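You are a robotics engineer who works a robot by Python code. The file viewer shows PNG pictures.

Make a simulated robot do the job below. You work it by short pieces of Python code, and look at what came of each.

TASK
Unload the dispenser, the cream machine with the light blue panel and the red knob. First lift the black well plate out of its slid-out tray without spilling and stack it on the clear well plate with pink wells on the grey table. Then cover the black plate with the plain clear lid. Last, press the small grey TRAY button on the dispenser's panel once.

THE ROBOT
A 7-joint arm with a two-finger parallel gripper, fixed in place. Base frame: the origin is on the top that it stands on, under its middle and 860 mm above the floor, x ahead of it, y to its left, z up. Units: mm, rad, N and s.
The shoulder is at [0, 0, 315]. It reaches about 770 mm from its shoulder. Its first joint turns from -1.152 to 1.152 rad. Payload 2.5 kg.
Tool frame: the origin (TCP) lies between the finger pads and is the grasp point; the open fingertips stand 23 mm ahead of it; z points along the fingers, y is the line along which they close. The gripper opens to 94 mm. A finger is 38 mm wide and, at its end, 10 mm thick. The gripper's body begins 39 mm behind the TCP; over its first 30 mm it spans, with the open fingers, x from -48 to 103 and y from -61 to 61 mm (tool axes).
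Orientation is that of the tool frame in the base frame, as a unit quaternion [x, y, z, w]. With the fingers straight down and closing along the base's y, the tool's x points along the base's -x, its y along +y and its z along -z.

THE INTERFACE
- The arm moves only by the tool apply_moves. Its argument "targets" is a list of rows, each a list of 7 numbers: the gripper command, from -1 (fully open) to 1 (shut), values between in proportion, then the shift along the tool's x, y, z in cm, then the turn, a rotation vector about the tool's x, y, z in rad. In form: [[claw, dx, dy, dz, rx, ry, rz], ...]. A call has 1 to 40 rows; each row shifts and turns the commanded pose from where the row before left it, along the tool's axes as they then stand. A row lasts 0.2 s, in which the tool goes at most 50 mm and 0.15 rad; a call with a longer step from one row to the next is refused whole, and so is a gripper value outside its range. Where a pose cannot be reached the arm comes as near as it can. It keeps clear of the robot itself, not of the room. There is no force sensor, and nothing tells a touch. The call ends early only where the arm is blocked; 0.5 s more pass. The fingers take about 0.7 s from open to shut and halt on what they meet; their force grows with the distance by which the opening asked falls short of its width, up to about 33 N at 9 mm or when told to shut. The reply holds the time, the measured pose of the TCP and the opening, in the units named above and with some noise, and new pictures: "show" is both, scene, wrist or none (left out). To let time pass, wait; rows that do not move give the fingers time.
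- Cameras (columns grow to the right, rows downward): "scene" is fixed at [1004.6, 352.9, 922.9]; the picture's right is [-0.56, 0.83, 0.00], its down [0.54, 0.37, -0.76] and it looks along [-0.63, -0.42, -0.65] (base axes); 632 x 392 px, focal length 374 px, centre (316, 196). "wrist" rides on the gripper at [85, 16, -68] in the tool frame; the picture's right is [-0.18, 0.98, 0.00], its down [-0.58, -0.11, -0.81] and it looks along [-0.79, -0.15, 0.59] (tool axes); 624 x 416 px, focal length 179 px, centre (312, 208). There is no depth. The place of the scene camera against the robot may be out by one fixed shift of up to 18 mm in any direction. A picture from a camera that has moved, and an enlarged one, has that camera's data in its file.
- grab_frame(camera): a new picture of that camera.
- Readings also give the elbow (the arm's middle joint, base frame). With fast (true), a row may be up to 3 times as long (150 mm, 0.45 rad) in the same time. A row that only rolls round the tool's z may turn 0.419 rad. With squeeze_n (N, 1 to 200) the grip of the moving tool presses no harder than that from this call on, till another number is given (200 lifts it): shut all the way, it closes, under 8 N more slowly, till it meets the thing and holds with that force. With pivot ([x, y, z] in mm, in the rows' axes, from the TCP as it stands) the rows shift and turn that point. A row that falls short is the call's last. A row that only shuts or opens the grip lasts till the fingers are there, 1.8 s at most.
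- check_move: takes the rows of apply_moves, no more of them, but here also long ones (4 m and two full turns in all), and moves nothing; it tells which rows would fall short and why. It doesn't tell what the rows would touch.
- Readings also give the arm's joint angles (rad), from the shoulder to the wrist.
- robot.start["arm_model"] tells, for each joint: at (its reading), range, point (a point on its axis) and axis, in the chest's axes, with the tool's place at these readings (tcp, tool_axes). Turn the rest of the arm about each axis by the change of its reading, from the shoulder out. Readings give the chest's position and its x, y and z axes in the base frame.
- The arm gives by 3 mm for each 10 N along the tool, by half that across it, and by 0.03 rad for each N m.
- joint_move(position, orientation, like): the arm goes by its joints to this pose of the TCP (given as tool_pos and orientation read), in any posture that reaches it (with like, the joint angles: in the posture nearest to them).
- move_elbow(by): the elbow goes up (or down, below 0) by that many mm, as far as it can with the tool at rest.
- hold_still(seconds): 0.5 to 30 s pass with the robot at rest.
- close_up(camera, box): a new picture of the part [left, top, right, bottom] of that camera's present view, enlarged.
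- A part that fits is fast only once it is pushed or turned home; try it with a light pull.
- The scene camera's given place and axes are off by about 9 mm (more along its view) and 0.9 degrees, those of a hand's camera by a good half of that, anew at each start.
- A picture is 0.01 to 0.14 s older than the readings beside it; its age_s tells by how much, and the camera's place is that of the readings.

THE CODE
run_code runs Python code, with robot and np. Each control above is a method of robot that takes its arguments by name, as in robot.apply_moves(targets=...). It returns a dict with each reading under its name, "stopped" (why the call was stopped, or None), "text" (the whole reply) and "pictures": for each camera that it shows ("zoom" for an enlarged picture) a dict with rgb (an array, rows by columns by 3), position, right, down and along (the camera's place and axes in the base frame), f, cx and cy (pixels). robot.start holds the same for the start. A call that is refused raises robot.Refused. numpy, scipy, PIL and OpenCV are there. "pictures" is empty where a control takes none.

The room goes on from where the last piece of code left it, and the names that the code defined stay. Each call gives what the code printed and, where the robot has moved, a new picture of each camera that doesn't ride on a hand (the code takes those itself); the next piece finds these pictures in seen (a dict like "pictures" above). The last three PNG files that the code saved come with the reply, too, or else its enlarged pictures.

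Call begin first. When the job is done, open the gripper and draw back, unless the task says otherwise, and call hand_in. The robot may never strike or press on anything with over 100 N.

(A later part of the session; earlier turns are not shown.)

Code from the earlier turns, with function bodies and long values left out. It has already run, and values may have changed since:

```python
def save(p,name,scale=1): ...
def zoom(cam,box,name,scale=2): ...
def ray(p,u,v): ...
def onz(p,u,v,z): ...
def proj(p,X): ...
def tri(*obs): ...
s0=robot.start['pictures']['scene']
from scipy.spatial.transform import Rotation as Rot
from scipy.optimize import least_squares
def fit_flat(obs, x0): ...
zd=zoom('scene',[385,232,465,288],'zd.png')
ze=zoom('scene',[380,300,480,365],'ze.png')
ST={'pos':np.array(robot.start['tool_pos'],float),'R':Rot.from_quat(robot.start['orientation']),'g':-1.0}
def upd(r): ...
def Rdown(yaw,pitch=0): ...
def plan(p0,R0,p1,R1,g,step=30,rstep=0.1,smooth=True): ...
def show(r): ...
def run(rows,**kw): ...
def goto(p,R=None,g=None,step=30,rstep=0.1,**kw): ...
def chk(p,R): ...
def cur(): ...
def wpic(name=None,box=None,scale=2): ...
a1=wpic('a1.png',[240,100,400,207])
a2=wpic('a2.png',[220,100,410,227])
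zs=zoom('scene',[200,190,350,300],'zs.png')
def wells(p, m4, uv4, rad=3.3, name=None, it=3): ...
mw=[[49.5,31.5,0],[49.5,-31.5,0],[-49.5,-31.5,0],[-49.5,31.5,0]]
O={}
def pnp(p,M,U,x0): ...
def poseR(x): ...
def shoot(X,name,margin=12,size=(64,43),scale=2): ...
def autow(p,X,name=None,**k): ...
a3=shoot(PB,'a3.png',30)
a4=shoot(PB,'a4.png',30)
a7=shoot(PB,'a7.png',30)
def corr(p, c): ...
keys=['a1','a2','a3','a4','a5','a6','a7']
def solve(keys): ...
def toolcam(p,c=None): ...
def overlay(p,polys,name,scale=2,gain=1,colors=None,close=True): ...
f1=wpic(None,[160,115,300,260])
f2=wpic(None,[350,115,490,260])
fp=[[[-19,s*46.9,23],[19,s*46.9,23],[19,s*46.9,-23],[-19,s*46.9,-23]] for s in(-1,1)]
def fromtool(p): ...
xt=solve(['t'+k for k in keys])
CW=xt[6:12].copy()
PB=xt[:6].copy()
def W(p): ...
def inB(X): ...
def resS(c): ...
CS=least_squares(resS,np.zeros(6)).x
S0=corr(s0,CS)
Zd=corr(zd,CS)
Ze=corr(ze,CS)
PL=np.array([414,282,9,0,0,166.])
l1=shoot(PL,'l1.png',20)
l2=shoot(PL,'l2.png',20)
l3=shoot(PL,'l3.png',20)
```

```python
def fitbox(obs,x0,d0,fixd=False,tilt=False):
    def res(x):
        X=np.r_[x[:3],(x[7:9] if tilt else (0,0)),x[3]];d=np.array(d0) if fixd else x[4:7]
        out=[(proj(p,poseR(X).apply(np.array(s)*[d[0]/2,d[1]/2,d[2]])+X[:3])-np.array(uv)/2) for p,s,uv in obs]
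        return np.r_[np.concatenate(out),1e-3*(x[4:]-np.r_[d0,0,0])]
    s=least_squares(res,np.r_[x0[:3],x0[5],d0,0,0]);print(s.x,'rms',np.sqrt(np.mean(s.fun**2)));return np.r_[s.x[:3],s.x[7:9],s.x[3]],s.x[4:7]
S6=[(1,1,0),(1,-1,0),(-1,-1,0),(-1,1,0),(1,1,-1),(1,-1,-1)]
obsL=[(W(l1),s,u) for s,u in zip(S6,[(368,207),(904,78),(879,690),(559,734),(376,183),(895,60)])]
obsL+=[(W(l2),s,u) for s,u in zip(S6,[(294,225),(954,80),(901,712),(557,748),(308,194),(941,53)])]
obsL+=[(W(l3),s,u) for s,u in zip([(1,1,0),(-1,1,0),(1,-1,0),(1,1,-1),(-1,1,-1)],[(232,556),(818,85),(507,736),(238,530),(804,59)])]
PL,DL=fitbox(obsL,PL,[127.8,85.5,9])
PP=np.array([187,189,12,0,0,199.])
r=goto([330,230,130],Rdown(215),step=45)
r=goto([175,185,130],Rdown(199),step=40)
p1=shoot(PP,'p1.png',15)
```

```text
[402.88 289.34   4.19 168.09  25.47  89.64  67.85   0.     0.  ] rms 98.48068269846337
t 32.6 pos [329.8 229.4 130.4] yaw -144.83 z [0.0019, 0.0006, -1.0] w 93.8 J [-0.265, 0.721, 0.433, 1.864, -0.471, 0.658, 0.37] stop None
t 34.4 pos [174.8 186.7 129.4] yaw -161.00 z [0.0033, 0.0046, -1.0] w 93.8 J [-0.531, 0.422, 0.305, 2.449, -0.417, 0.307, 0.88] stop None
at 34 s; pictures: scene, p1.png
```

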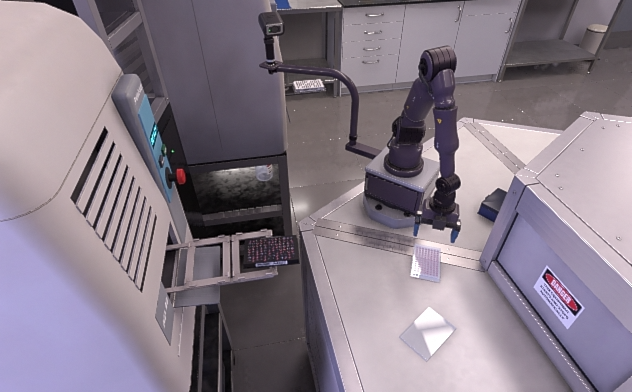

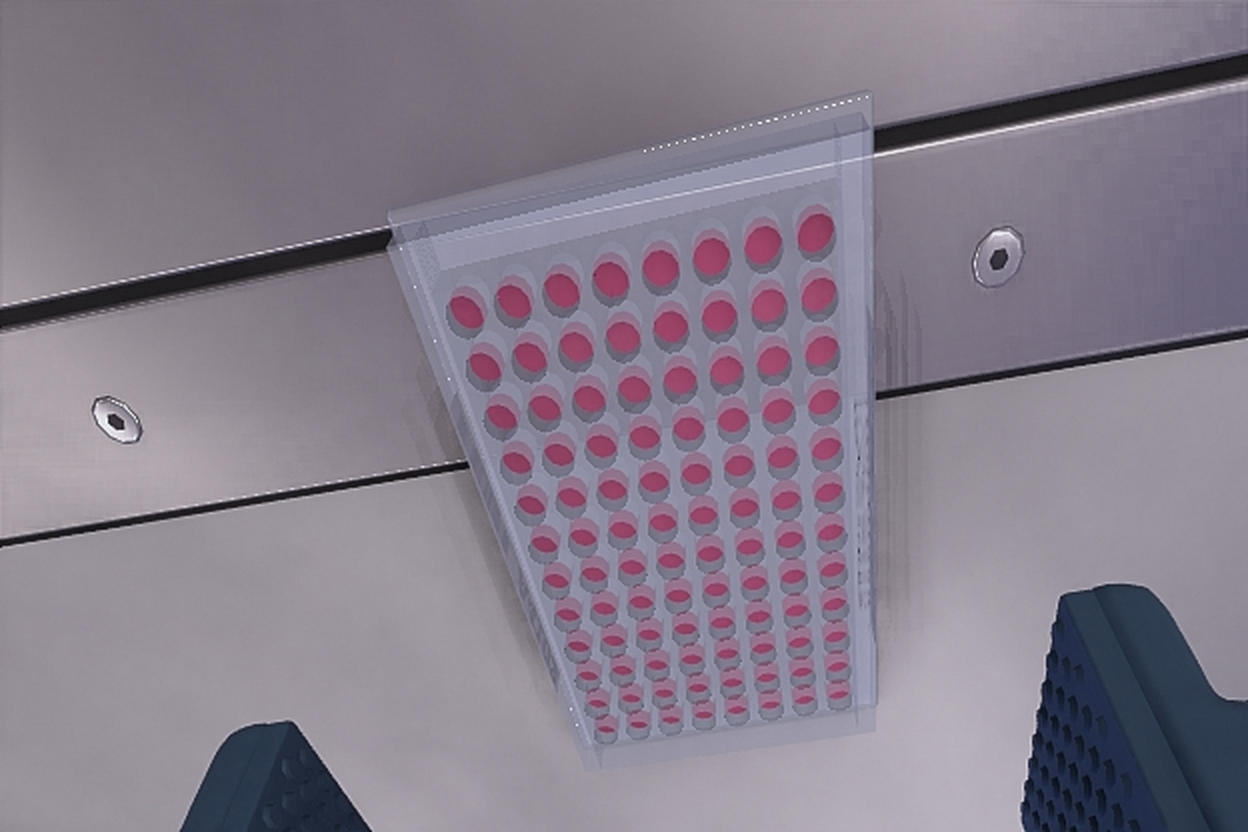

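```python
obsL=obsL[:12]+[(W(l3),s,u) for s,u in zip([(-1,1,0),(1,1,0),(-1,-1,0),(-1,1,-1),(1,1,-1)],[(232,556),(818,85),(507,736),(238,530),(804,59)])]
PL,DL=fitbox(obsL,[414,282,9,0,0,166.],[127.8,85.5,9])
fitbox(obsL,[414,282,9,0,0,166.],[127.8,85.5,9],tilt=True)
r=goto([172,184,75],Rdown(199),step=30)
p2=shoot(PP,'p2.png',15)
r=goto([200,180,80],Rdown(160),step=30,rstep=.14)
p3=shoot(PP,'p3.png',15)
```

```text
[414.68 282.1    9.77 166.19 129.17  87.1    9.07   0.     0.  ] rms 2.1145498551483084
[414.77 282.08   9.74 166.23 129.43  87.05   9.08  -0.12  -0.19] rms 2.111104011282122
t 35.5 pos [172.1 183.9  74.9] yaw -161.00 z [-0.0076, -0.0033, -1.0] w 93.8 J [-0.721, 0.634, 0.098, 2.421, -0.518, 0.11, 0.984] stop None
t 37.3 pos [199.4 180.   80.8] yaw 159.61 z [0.0063, 0.0009, -1.0] w 93.8 J [-0.695, 0.618, 0.044, 2.374, -0.197, 0.15, 1.283] stop None
at 37 s; pictures: scene, p2.png, p3.png
```

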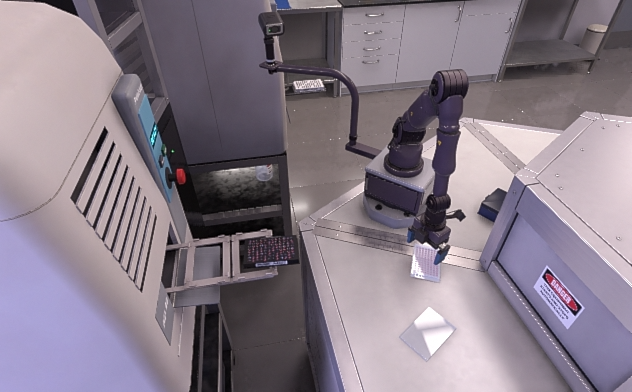

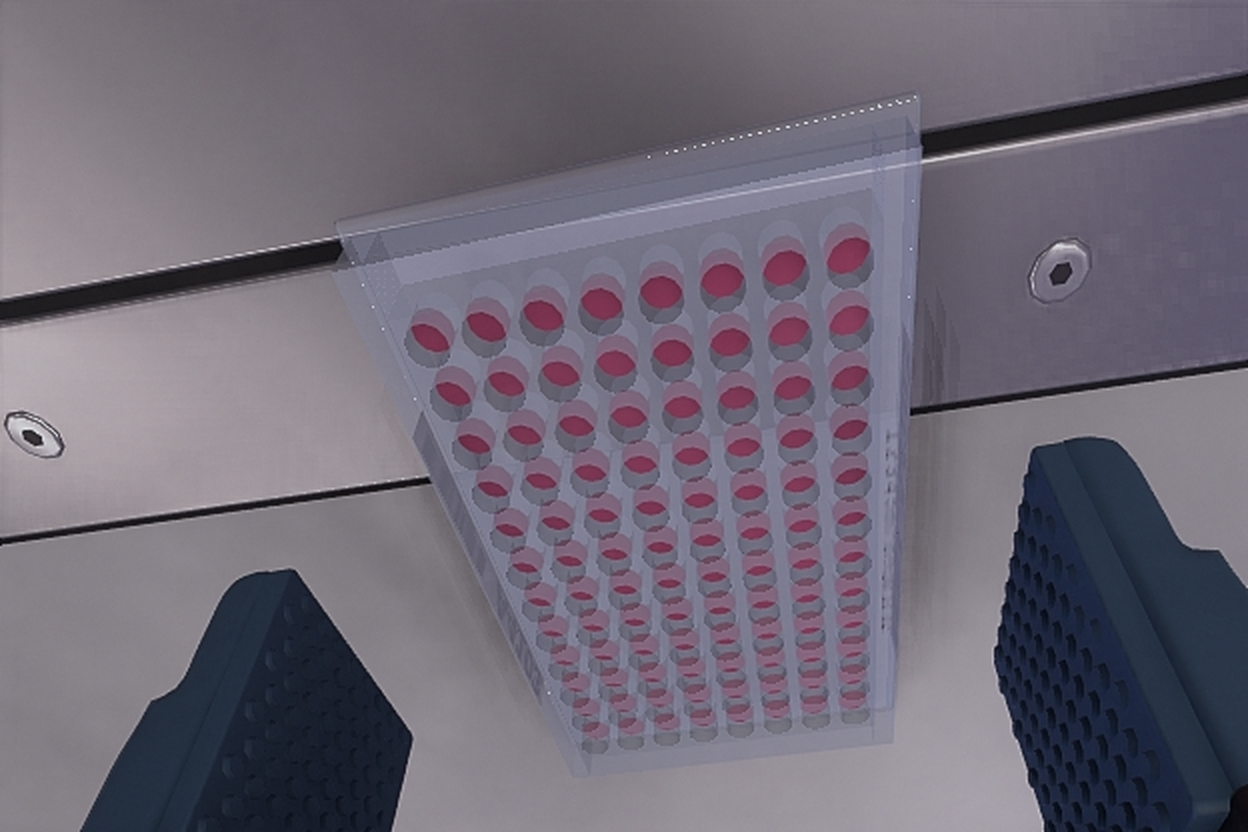

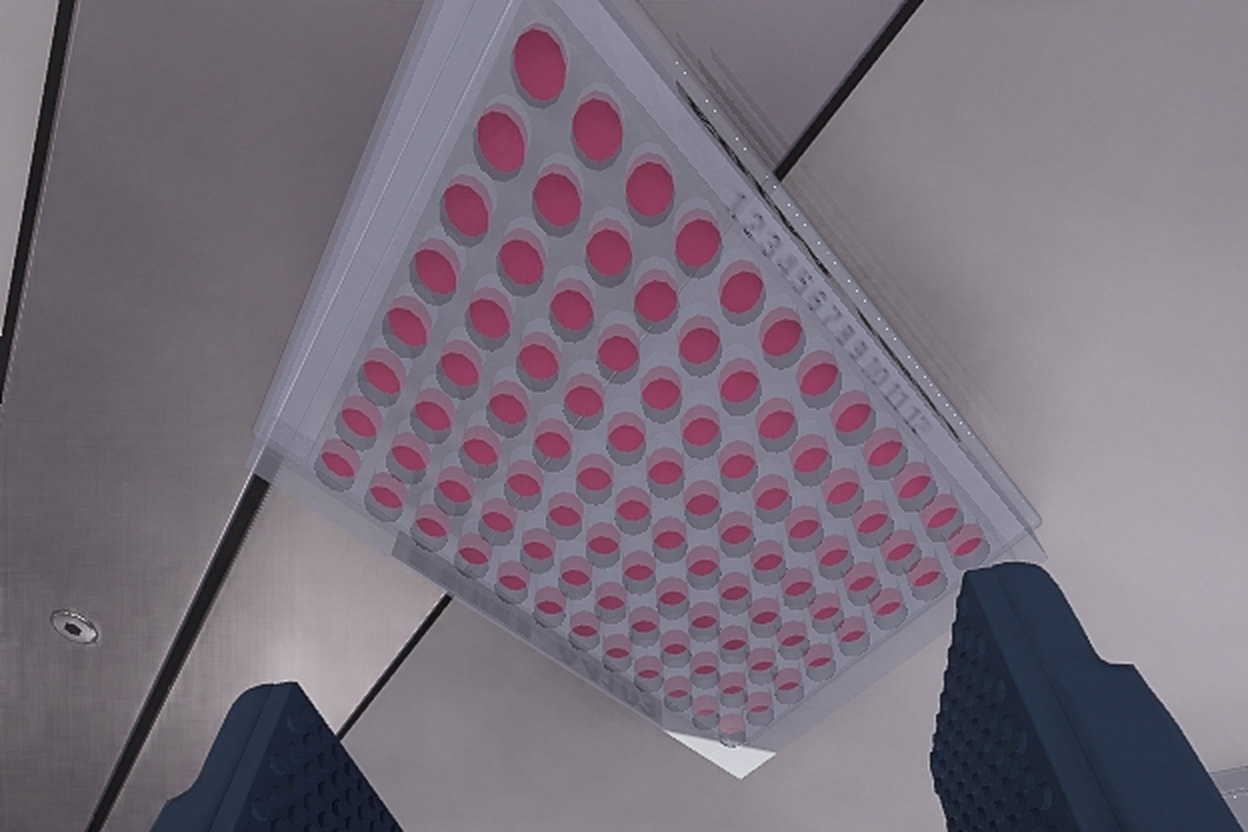

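```python
seeds={'p1':(p1,[(466,318),(816,237),(838,698),(606,733)]),'p2':(p2,[(428,345),(850,264),(855,713),(594,745)]),'p3':(p3,[(334,470),(539,66),(967,550),(732,738)])}
for k,(p,u) in seeds.items():
    O[k]=(p,)+wells(p,mw,np.array(u)/2,name='r_'+k+'.png',it=2)
    print(k,pnp(W(p),*O[k][1:3],PP))
obsP=[(W(p1),s,u) for s,u in zip(S6[:4],[(388,247),(874,133),(875,730),(586,770)])]+[(W(p2),s,u) for s,u in zip(S6[:4],[(333,269),(922,146),(892,741),(574,777)])]+[(W(p3),s,u) for s,u in [((-1,1,0),(741,779)),((-1,-1,0),(1048,557))]]
fitbox(obsP,PP,[123,81,14])
```

```text
p1 (array([193.62, 190.73,  15.93,  -0.05,   0.01, 198.83]), np.float64(0.022472740775930488), 96)
p2 (array([192.94, 190.47,  16.51,   0.11,  -0.13, 198.8 ]), np.float64(0.057504867588227614), 96)
p3 (array([193.13, 191.05,  16.04,  -0.04,   0.07, 198.8 ]), np.float64(0.034790623640116695), 96)
[194.78 190.88  13.32 198.66 124.77  82.54  14.     0.     0.  ] rms 0.7157405104320206
at 37 s; pictures: r_p1.png, r_p2.png, r_p3.png
```

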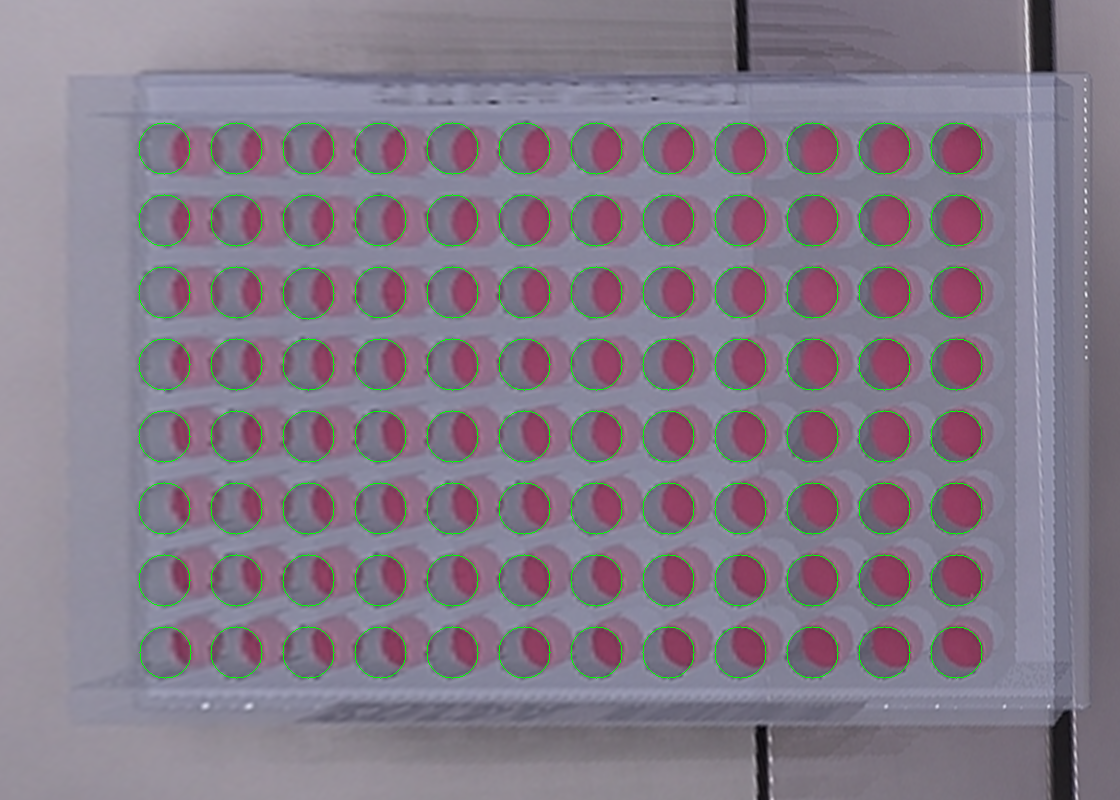

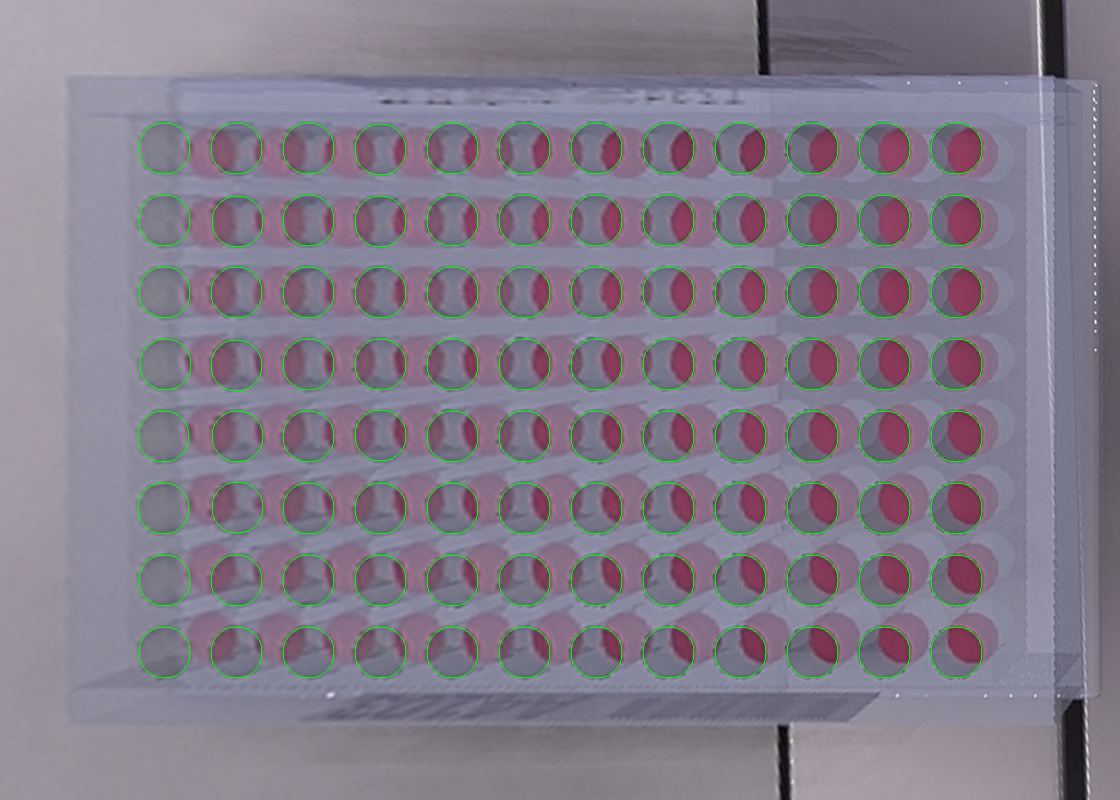

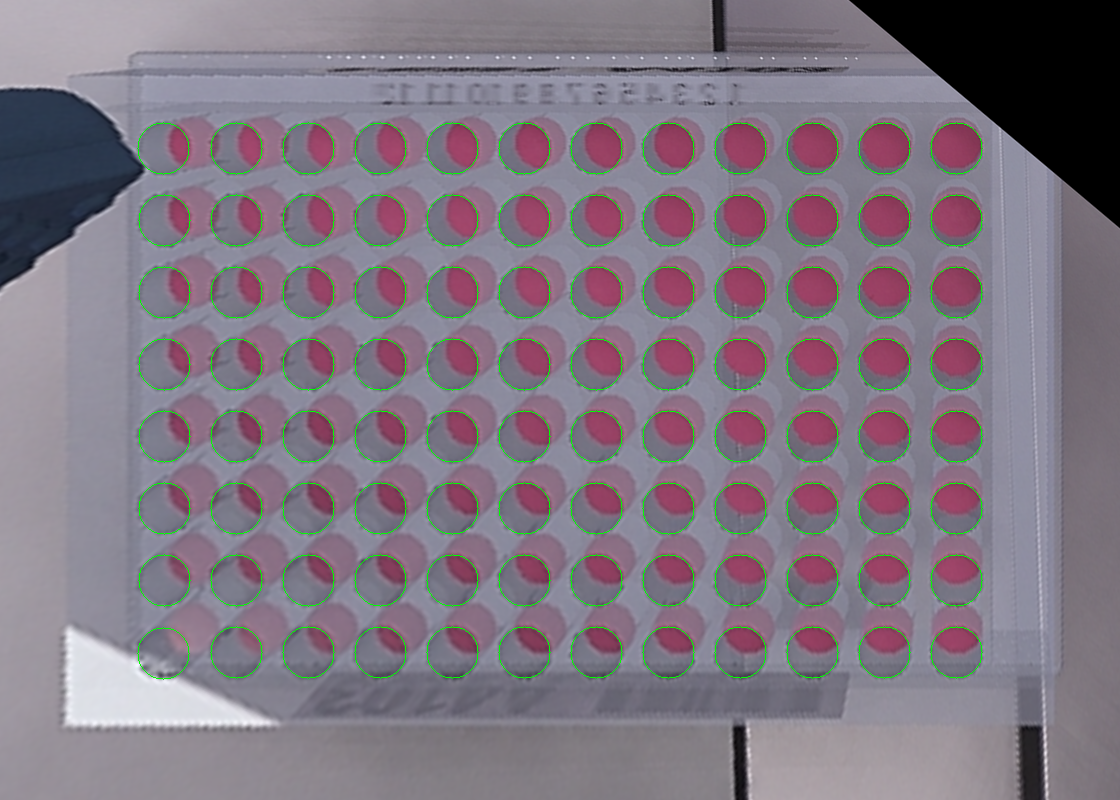

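```python
PP=np.array([193.2,190.7,16.1,0,0,198.8])
def solve2(sets,X0,zprior=None):
    n=len(sets);allk=[(j,k) for j,s in enumerate(sets) for k in s]
    def res(x):
        out=[];c=x[:6];Xs=x[6:6+6*n].reshape(n,6);E=x[6+6*n:].reshape(-1,6)
        for (j,k),e in zip(allk,E):
            p,M,U,_=O[k]
            out.append((proj(corr(corr(fromtool(p),c),e),poseR(Xs[j]).apply(M)+Xs[j][:3])-U).ravel()/0.3)
            out.append(e/np.array([.3,.3,.3,.07,.07,.07]))
        out.append(c/np.array([5,5,5,.6,.6,.6]))
        if zprior: out.append([(Xs[1][2]-14.35)/zprior,Xs[1][3]/.05,Xs[1][4]/.05])
        return np.concatenate(out)
    s=least_squares(res,np.r_[CW,np.ravel(X0),np.zeros(6*len(allk))]);print(s.x[:6+6*n].reshape(-1,6),s.cost);return s.x
x2=solve2([keys,['p1','p2','p3']],[PB,PP])
x3=solve2([keys,['p1','p2','p3']],[PB,PP],0.5)
chk([193.2-24*.947,190.7-24*.322,38],Rdown(198.8))
print(robot.check_move(targets=plan(ST['pos'],ST['R'],[193.2-24*.947,190.7-24*.322,38],Rdown(198.8),-1))['text'])
```

```text
[[ -0.21   0.59   2.4   -0.     0.02  -0.11]
 [578.36 -81.75 258.62  -3.65   0.02 130.59]
 [193.27 190.81  16.16   0.02  -0.03 198.79]] 59.37346109789605
[[ -0.23  -0.41   3.11  -0.01   0.04  -0.11]
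 [578.43 -81.67 257.42  -3.66   0.03 130.61]
 [193.27 190.87  14.87   0.01  -0.01 198.81]] 61.35773347959639
every row is in reach
every row is in reach
at 37 s; pictures: scene
```

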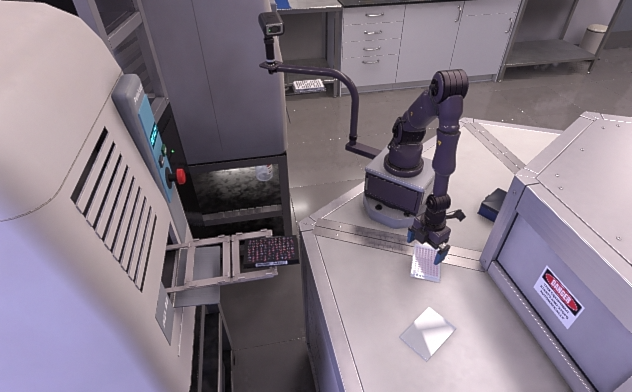

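```python
CW=x3[:6].copy();PB=x3[6:12].copy();PP=x3[12:18].copy()
FL=Rot.from_euler('x',180,degrees=True)
def at(X,v): return X[:3]+poseR(X).apply(v), poseR(X)*FL
def err(p,R): return ST['R'].inv().apply(np.array(p)-ST['pos']),np.degrees((ST['R'].inv()*R).as_rotvec())
def servo(p,R,n=4,tol=0.4,rtol=0.2,gain=0.8,**kw):
    for i in range(n):
        e,er=err(p,R)
        if np.abs(e).max()<tol and np.abs(er).max()<rtol: break
        assert np.abs(e).max()<8
        r=robot.apply_moves(targets=[[ST['g'],*map(float,gain*e/10),*map(float,np.radians(er)*gain)],[ST['g'],0,0,0,0,0,0]],**kw);upd(r)
        if r['stopped']: print(r['text']);break
    print('servo',i,err(p,R),ST['pos'],ST['r']['grip_width'])
r=goto([240,170,200],Rdown(165),step=45)
r=goto([420,80,340],Rdown(140),step=45)
p,R=at(PB,[70,0,70]);r=goto(p,R,step=40)
p,R=at(PB,[24,0,43]);chk(p,R);r=goto(p,R,step=20);servo(p,R)
b1=shoot(PB,'b1.png',25)
def inTool(p,X,name=None,**k):
    q=W(p);_,M,U,H=autow(q,X,name=name,**k);x,rms,n=pnp(q,M,U,X)
    Rt=p['tR'].inv();print('world',x,'rms %.2f'%rms,n,'| tool',Rt.apply(x[:3]-p['tpos']),(Rt*poseR(x)*FL).as_rotvec(degrees=True));return x
X=inTool(b1,PB,'rb.png')
```

```text
t 38.8 pos [240.4 171.4 198.3] yaw 165.18 z [-0.0015, 0.0042, -1.0] w 93.8 J [-0.34, 0.255, 0.302, 2.283, -0.122, 0.618, 0.991] stop None
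t 41.1 pos [420.8  80.4 341.8] yaw 140.27 z [-0.0014, -0.0038, -1.0] w 93.8 J [-0.106, 0.379, 0.113, 1.52, -0.049, 1.248, 0.922] stop None
t 42.8 pos [526.8 -32.9 326.6] yaw 130.31 z [0.0453, 0.0407, -0.9981] w 93.8 J [0.096, 0.73, 0.037, 1.004, 0.021, 1.365, 0.792] stop None
every row is in reach
t 44.2 pos [560.3 -63.4 301.8] yaw 130.55 z [0.0559, 0.0403, -0.9976] w 93.8 J [0.14, 0.923, 0.03, 0.744, 0.021, 1.424, 0.738] stop None
servo 3 (array([0.78, 0.24, 0.79]), array([-0.17, -0.11, -0.16])) [561.  -66.  301.1] 93.8
world [578.57 -81.95 257.38  -3.7   -0.06 130.64] rms 0.13 96 | tool [-23.61   0.35  43.79] [-0.21 -0.02 -0.18]
at 46 s; pictures: scene, b1.png, rb.png
```

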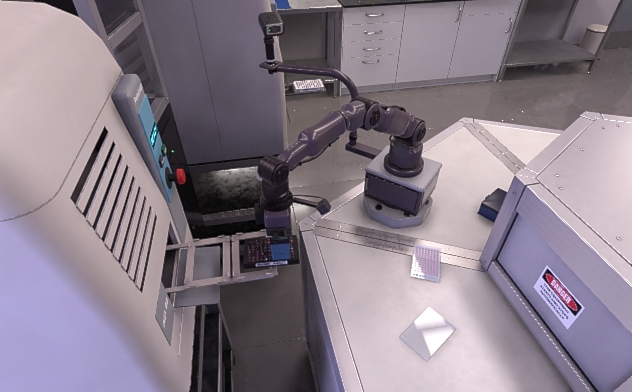

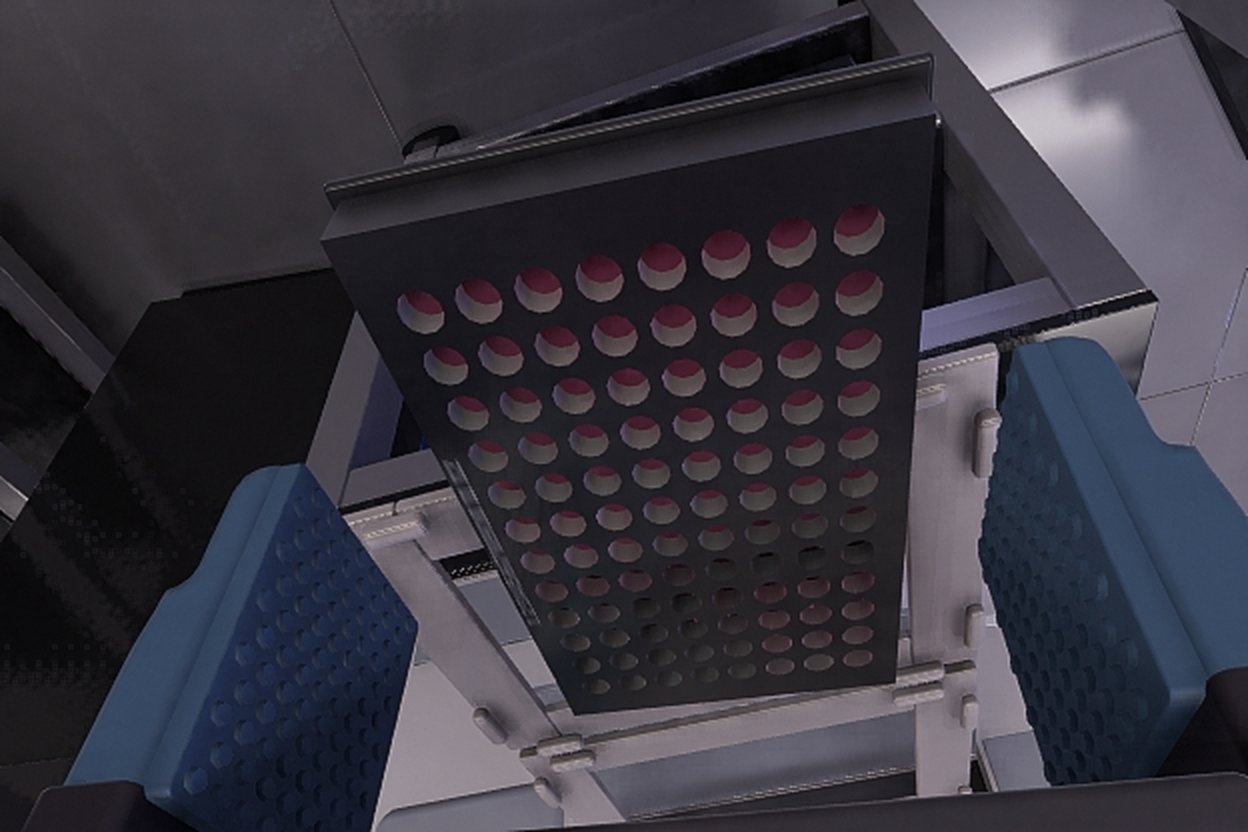

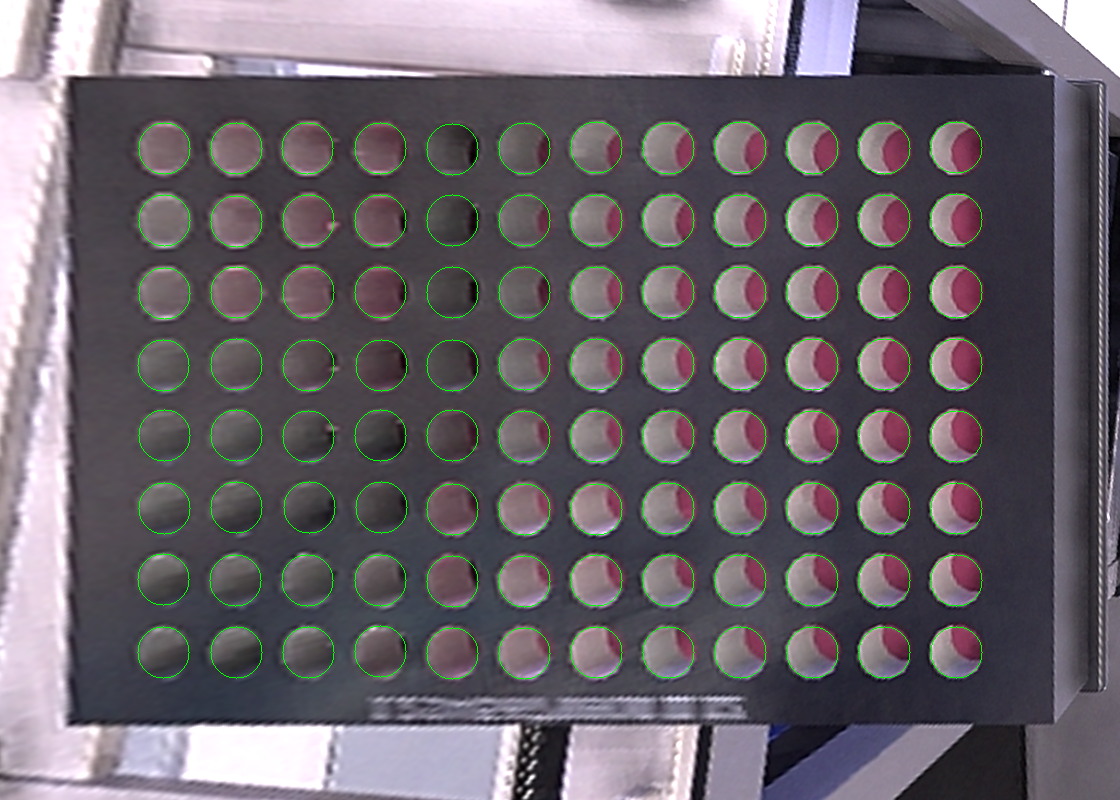

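```python
p,R=at(PB,[24,0,28]);r=goto(p,R,step=6);print(err(p,R))
p,R=at(PB,[24,0,19]);r=goto(p,R,step=5);print(err(p,R))
p,R=at(PB,[24,0,13.5]);r=goto(p,R,step=4);print(err(p,R))
b2=shoot(PB,'b2.png',25);X=inTool(b2,PB)
zs2=zoom('scene',[225,200,330,280],'zs2.png')
```

```text
t 47.3 pos [561.  -64.2 284.4] yaw 130.46 z [0.0452, 0.0408, -0.9981] w 93.8 J [0.14, 0.929, 0.03, 0.792, 0.023, 1.381, 0.737] stop None
(array([-0.59,  0.13, -0.95]), array([-0.17, -0.11, -0.16]))
t 48.2 pos [562.4 -63.4 274.9] yaw 130.93 z [0.0441, 0.0436, -0.9981] w 93.8 J [0.14, 0.939, 0.031, 0.801, 0.023, 1.363, 0.728] stop None
(array([-0.28, -0.85, -1.53]), array([-0.11, -0.28,  0.3 ]))
t 49.0 pos [561.7 -63.7 273.1] yaw 130.40 z [0.0552, 0.0384, -0.9977] w 93.8 J [0.14, 0.93, 0.028, 0.829, 0.023, 1.33, 0.735] stop None
(array([-0.51, -0.01,  2.22]), array([ 0.18,  0.36, -0.19]))
world [578.09 -80.83 257.64  -3.61  -0.1  130.59] rms 0.15 96 | tool [-23.56   0.34  15.67] [ 0.23  0.48 -0.16]
at 49 s; pictures: scene, b2.png, zs2.png
```

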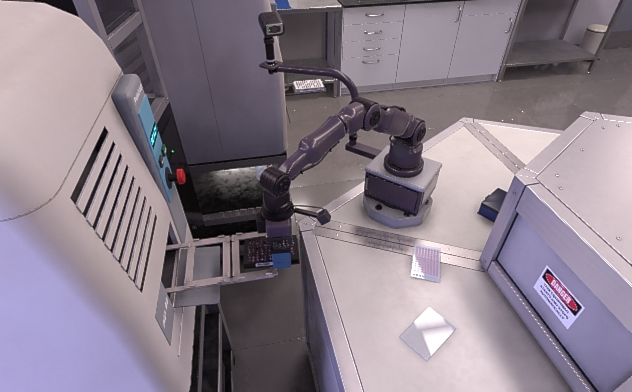

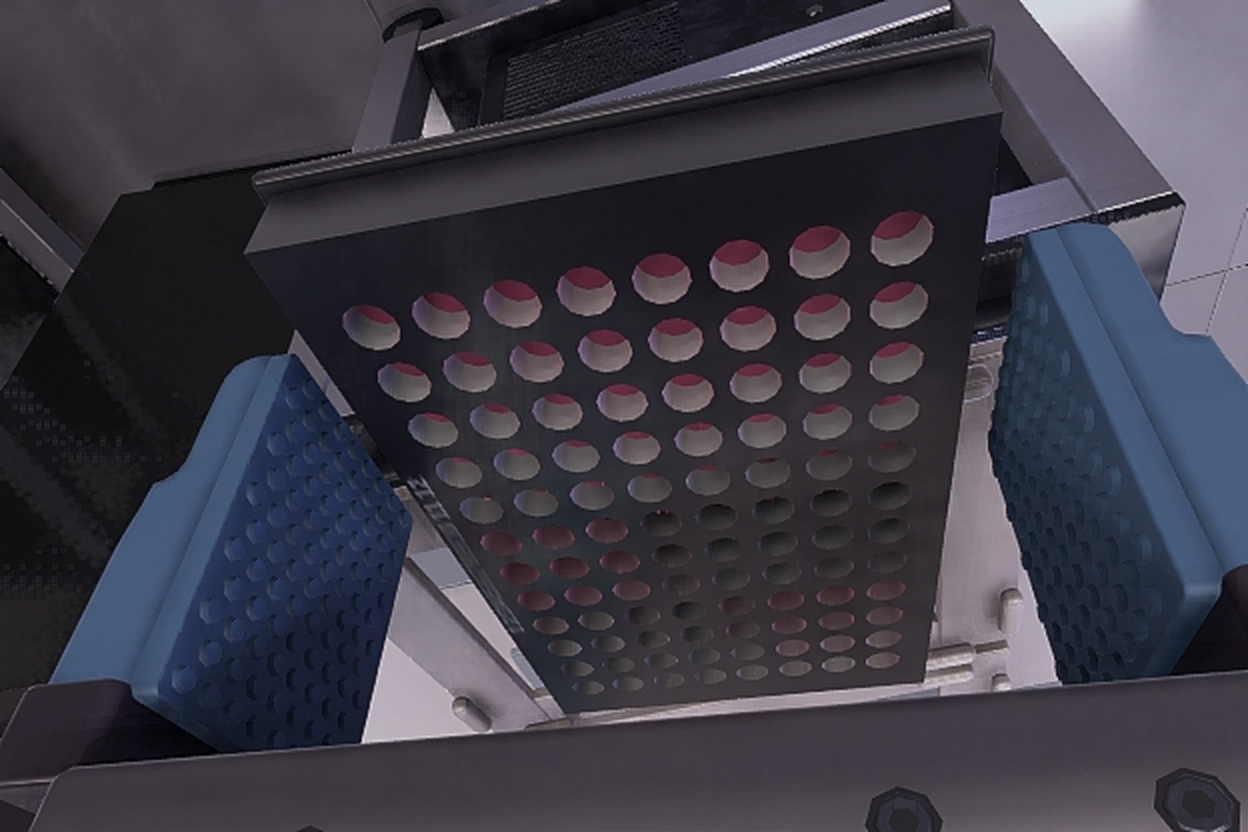

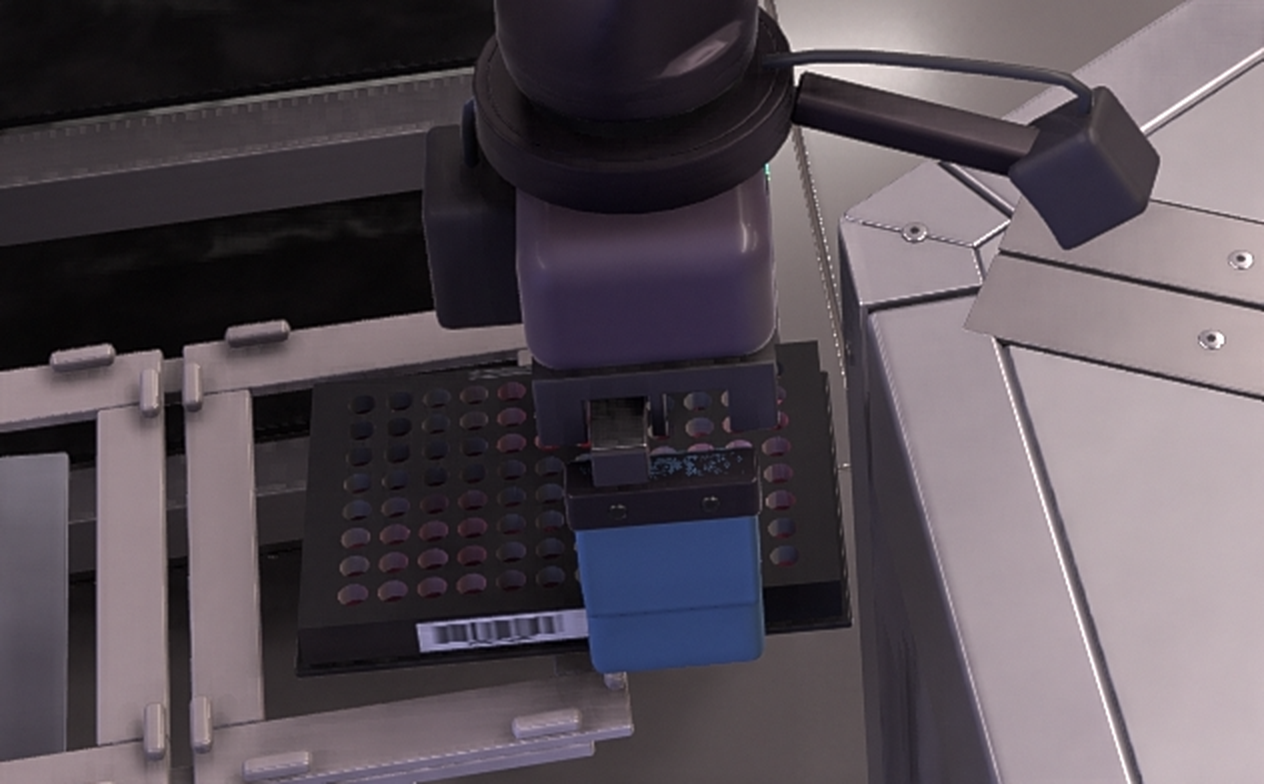

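```python
def nudge(d=(0,0,0),rv=(0,0,0),n=2,**kw):
    rows=[[ST['g'],*map(float,np.array(d)/10/n),*map(float,np.radians(rv)/n)]]*n+[[ST['g'],0,0,0,0,0,0]]
    return run(rows,**kw)
nudge([0,0.2,2.0])
b3=shoot(PB,None,25);X=inTool(b3,PB)
```

```text
t 49.7 pos [563.1 -65.6 270.5] yaw 130.40 z [0.0552, 0.0384, -0.9977] w 93.8 J [0.14, 0.932, 0.028, 0.831, 0.023, 1.326, 0.735] stop None
world [579.15 -82.54 256.81  -3.59  -0.11 130.58] rms 0.14 96 | tool [-23.21   0.32  13.89] [ 0.25  0.49 -0.15]
at 50 s; pictures: scene, 099_zoom.png
```

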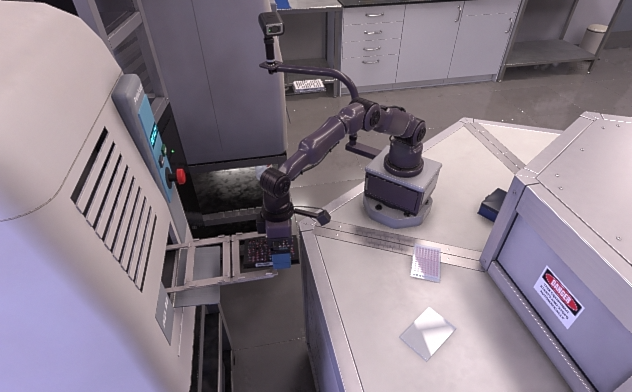

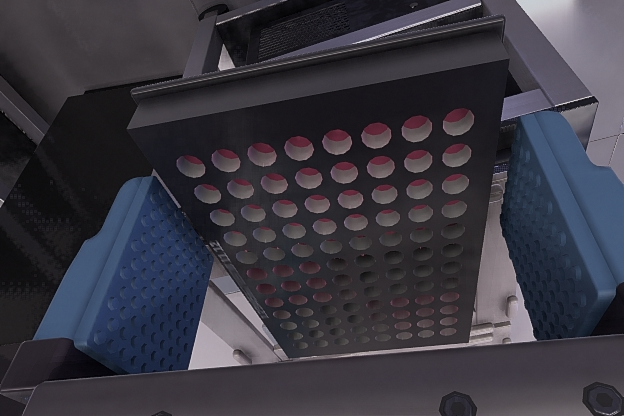

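```python
ST['g']=1.0
r=run([[1,0,0,0,0,0,0]],squeeze_n=7)
r=run([[1,0,0,0,0,0,0]]*3)
r=run([[1,0,0,0,0,0,0]]*4,squeeze_n=22)
b4=shoot(PB,'b4.png',25);X=inTool(b4,X)
zs2=zoom('scene',[225,200,330,280],'zs2.png')
```

```text
t 51.1 pos [563.  -65.6 270.2] yaw 130.40 z [0.0552, 0.0384, -0.9977] w 80.9 J [0.14, 0.934, 0.028, 0.831, 0.023, 1.326, 0.735] stop None
t 51.8 pos [563.1 -65.6 270.2] yaw 130.40 z [0.0552, 0.0384, -0.9977] w 80.9 J [0.14, 0.932, 0.028, 0.831, 0.023, 1.326, 0.735] stop None
t 52.7 pos [563.1 -65.6 270.2] yaw 130.40 z [0.0552, 0.0384, -0.9977] w 80.4 J [0.14, 0.932, 0.028, 0.831, 0.023, 1.326, 0.735] stop None
world [578.94 -82.89 256.8   -3.62  -0.08 130.72] rms 0.15 96 | tool [-23.34  -0.05  13.58] [ 0.21  0.48 -0.29]
at 53 s; pictures: scene, b4.png, zs2.png
```

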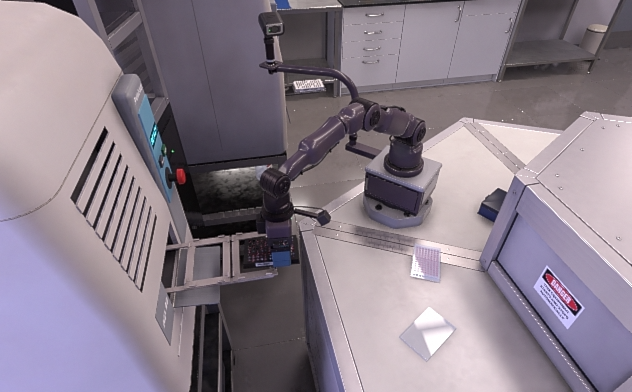

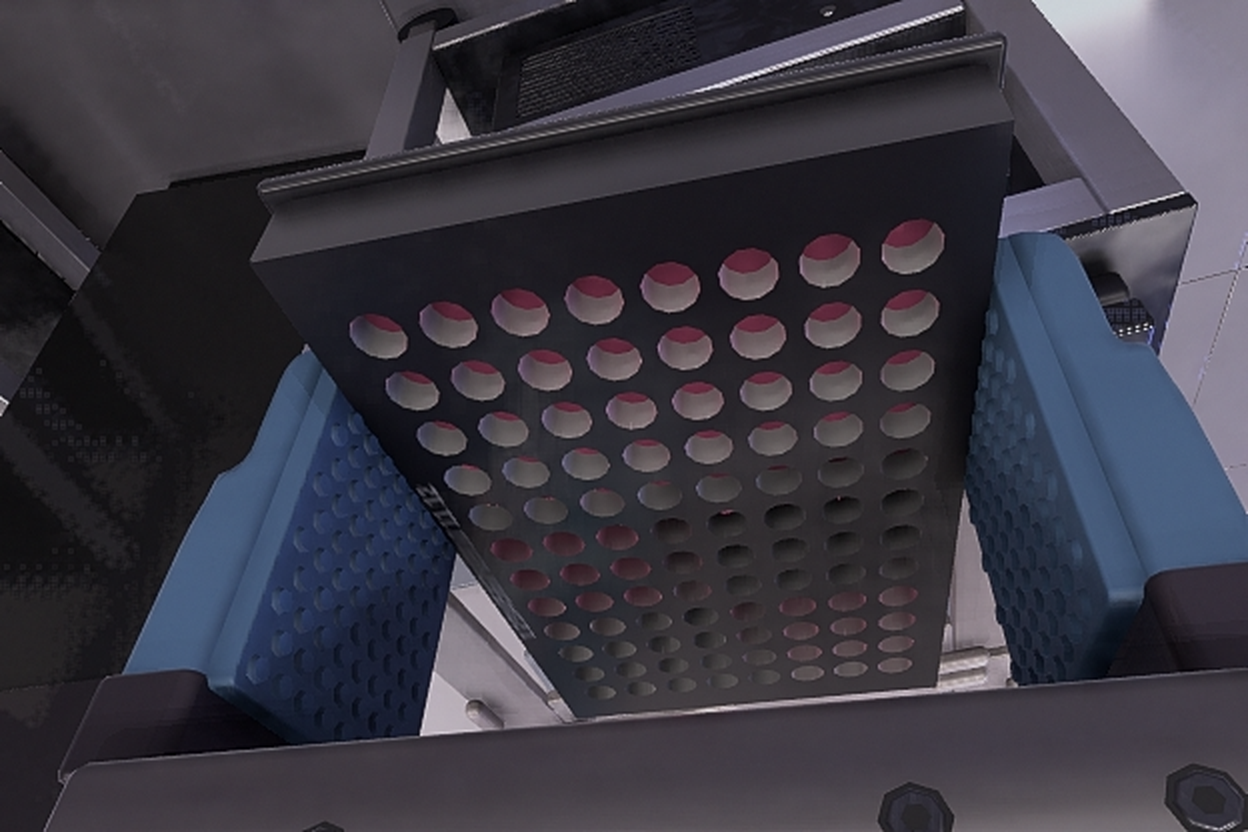

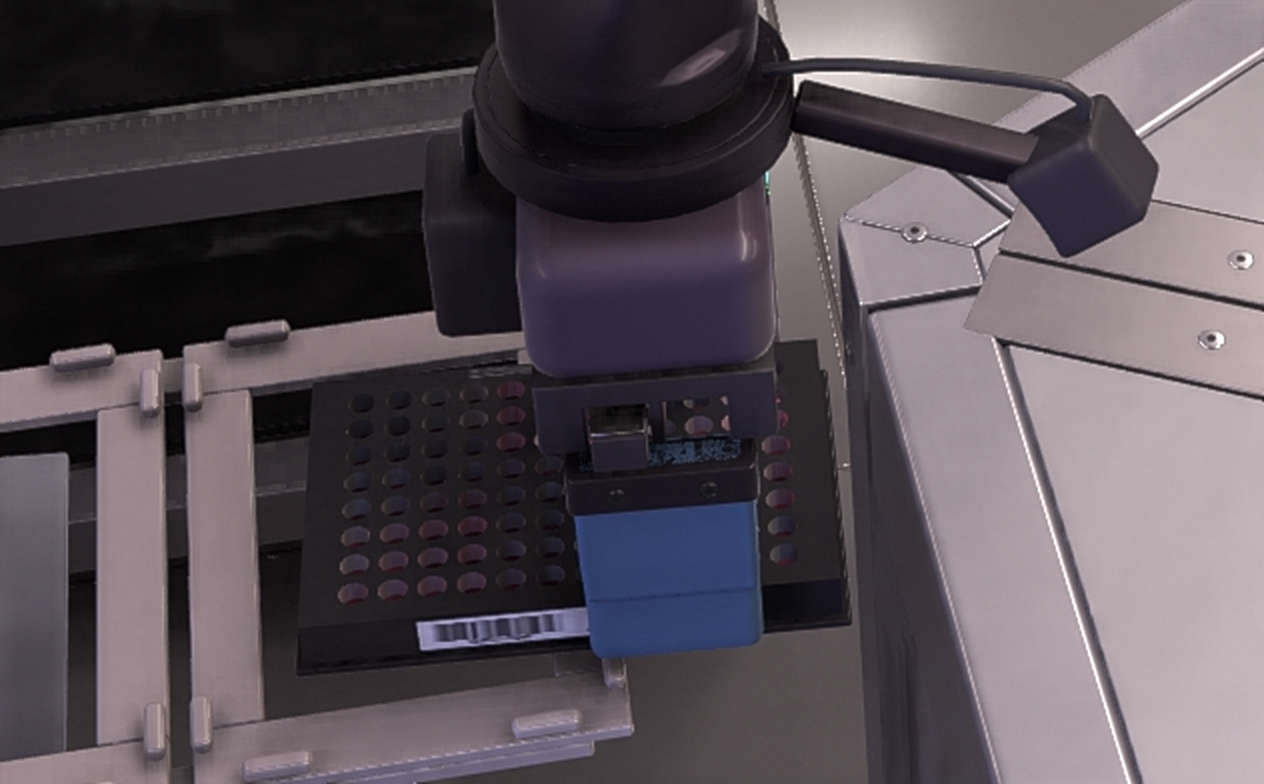

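```python
def held(name=None,T=None,margin=25):
    global HP,HR
    Xw=np.r_[ST['pos']+ST['R'].apply(HP),(ST['R']*HR*FL).as_euler('xyz',degrees=True)]
    p=shoot(Xw,name,margin,scale=2) if name else wpic(None,[200,95,440,255]);x=inTool(p,Xw)
    HP=ST['R'].inv().apply(x[:3]-ST['pos']);HR=ST['R'].inv()*poseR(x)*FL;return p
HP=ST['R'].inv().apply(X[:3]-ST['pos']);HR=ST['R'].inv()*poseR(X)*FL
r=goto(ST['pos']+[0,0,12],step=3)
b5=held()
r=goto(ST['pos']+[-14,10,18],Rdown(130.5),step=5,rstep=.02)
b6=held('b6.png')
zs2=zoom('scene',[225,190,345,280],'zs2.png')
```

```text
t 54.3 pos [562.1 -64.4 282.3] yaw 130.40 z [0.0552, 0.0384, -0.9977] w 80.4 J [0.14, 0.927, 0.028, 0.805, 0.024, 1.361, 0.737] stop None
world [577.94 -81.69 268.89  -3.61  -0.09 130.7 ] rms 0.16 96 | tool [-23.35  -0.05  13.59] [ 0.23  0.48 -0.28]
t 56.3 pos [547.8 -53.1 299.3] yaw 130.46 z [-0.0008, -0.0018, -1.0] w 80.4 J [0.101, 0.883, 0.007, 0.824, -0.007, 1.436, 0.768] stop None
world [562.9  -70.91 285.73   0.32  -0.44 130.74] rms 0.16 96 | tool [-23.34  -0.04  13.59] [ 0.22  0.48 -0.28]
at 56 s; pictures: scene, b6.png, zs2.png
```

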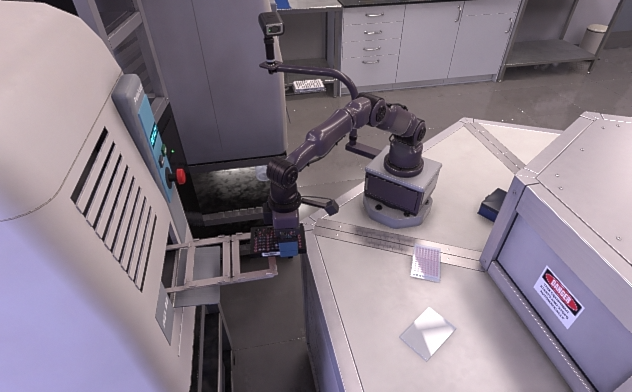

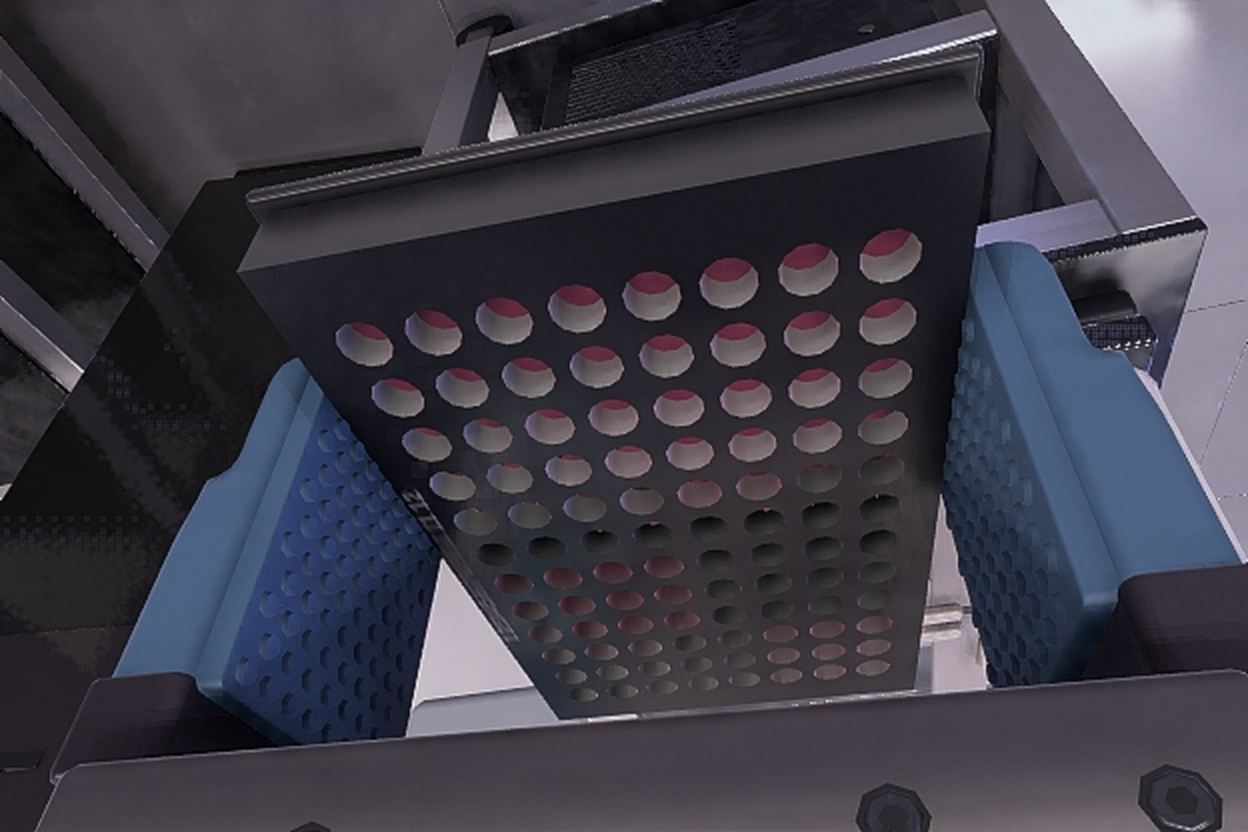

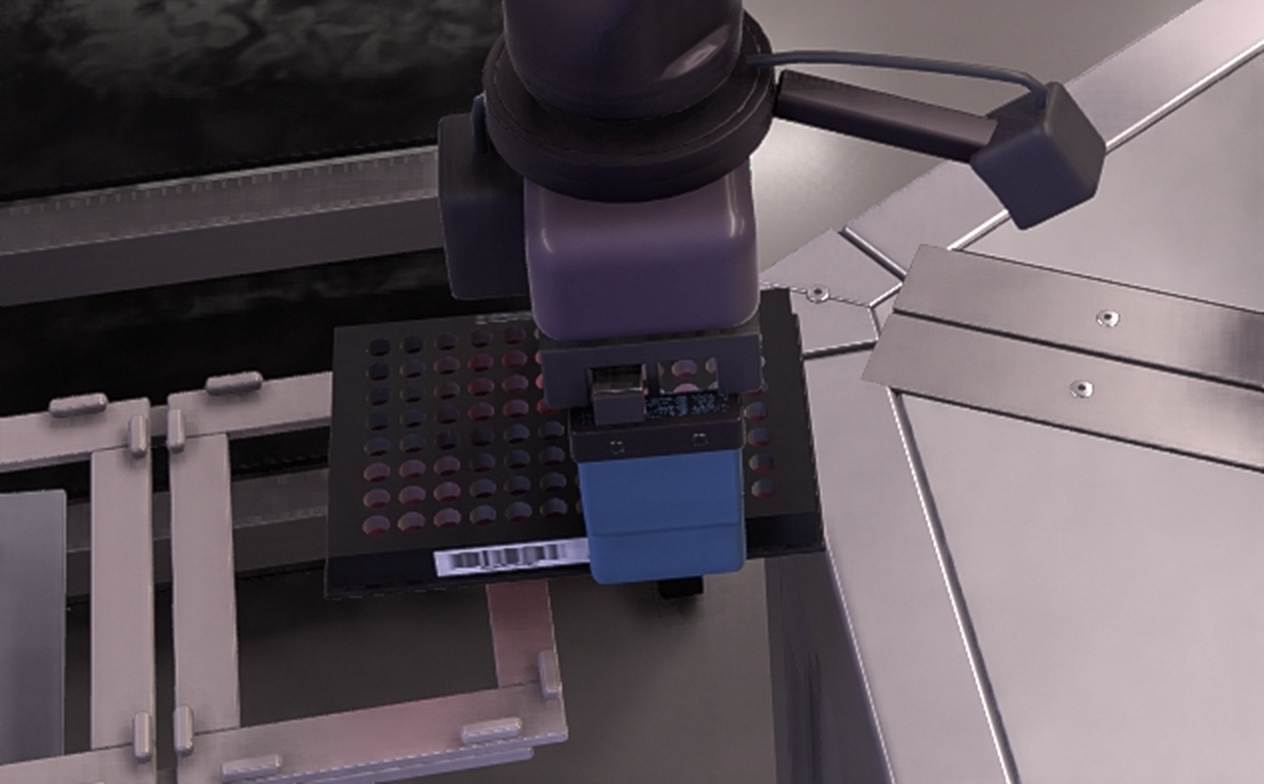

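```python
def toolfor(X,dz=(0,0,0)):
    # tool pose that puts the held thing's top centre at X (+dz in X's axes)
    Rt=poseR(X)*FL*HR.inv();return X[:3]+poseR(X).apply(dz)-Rt.apply(HP),Rt
r=goto([420,80,290],Rdown(150),step=22,rstep=.06)
p,R=toolfor(PP,[-45,0,14.35+75]);print(p)
r=goto(p+[25,0,40],R,step=22,rstep=.06)
r=goto(p,R,step=12)
c0=held()
c1=wpic('c1.png',[150,10,480,230])
```

```text
t 59.3 pos [418.5  77.4 290.3] yaw 150.09 z [0.0024, 0.0014, -1.0] w 80.4 J [-0.099, 0.424, 0.11, 1.637, -0.051, 1.082, 0.745] stop None
[213.65 197.94 117.61]
t 64.0 pos [238.9 199.6 159. ] yaw -161.47 z [0.0036, 0.0026, -1.0] w 80.4 J [-0.419, 0.422, 0.305, 2.241, -0.255, 0.504, 0.599] stop None
t 65.7 pos [214.4 195.7 114.9] yaw -161.12 z [0.0086, 0.0095, -0.9999] w 80.4 J [-0.55, 0.522, 0.209, 2.32, -0.339, 0.314, 0.723] stop None
world [ 236.66  203.32  101.53   -0.05    0.17 -160.95] rms 0.11 96 | tool [-23.38  -0.08  13.63] [ 0.3   0.47 -0.16]
at 66 s; pictures: scene, c1.png
```

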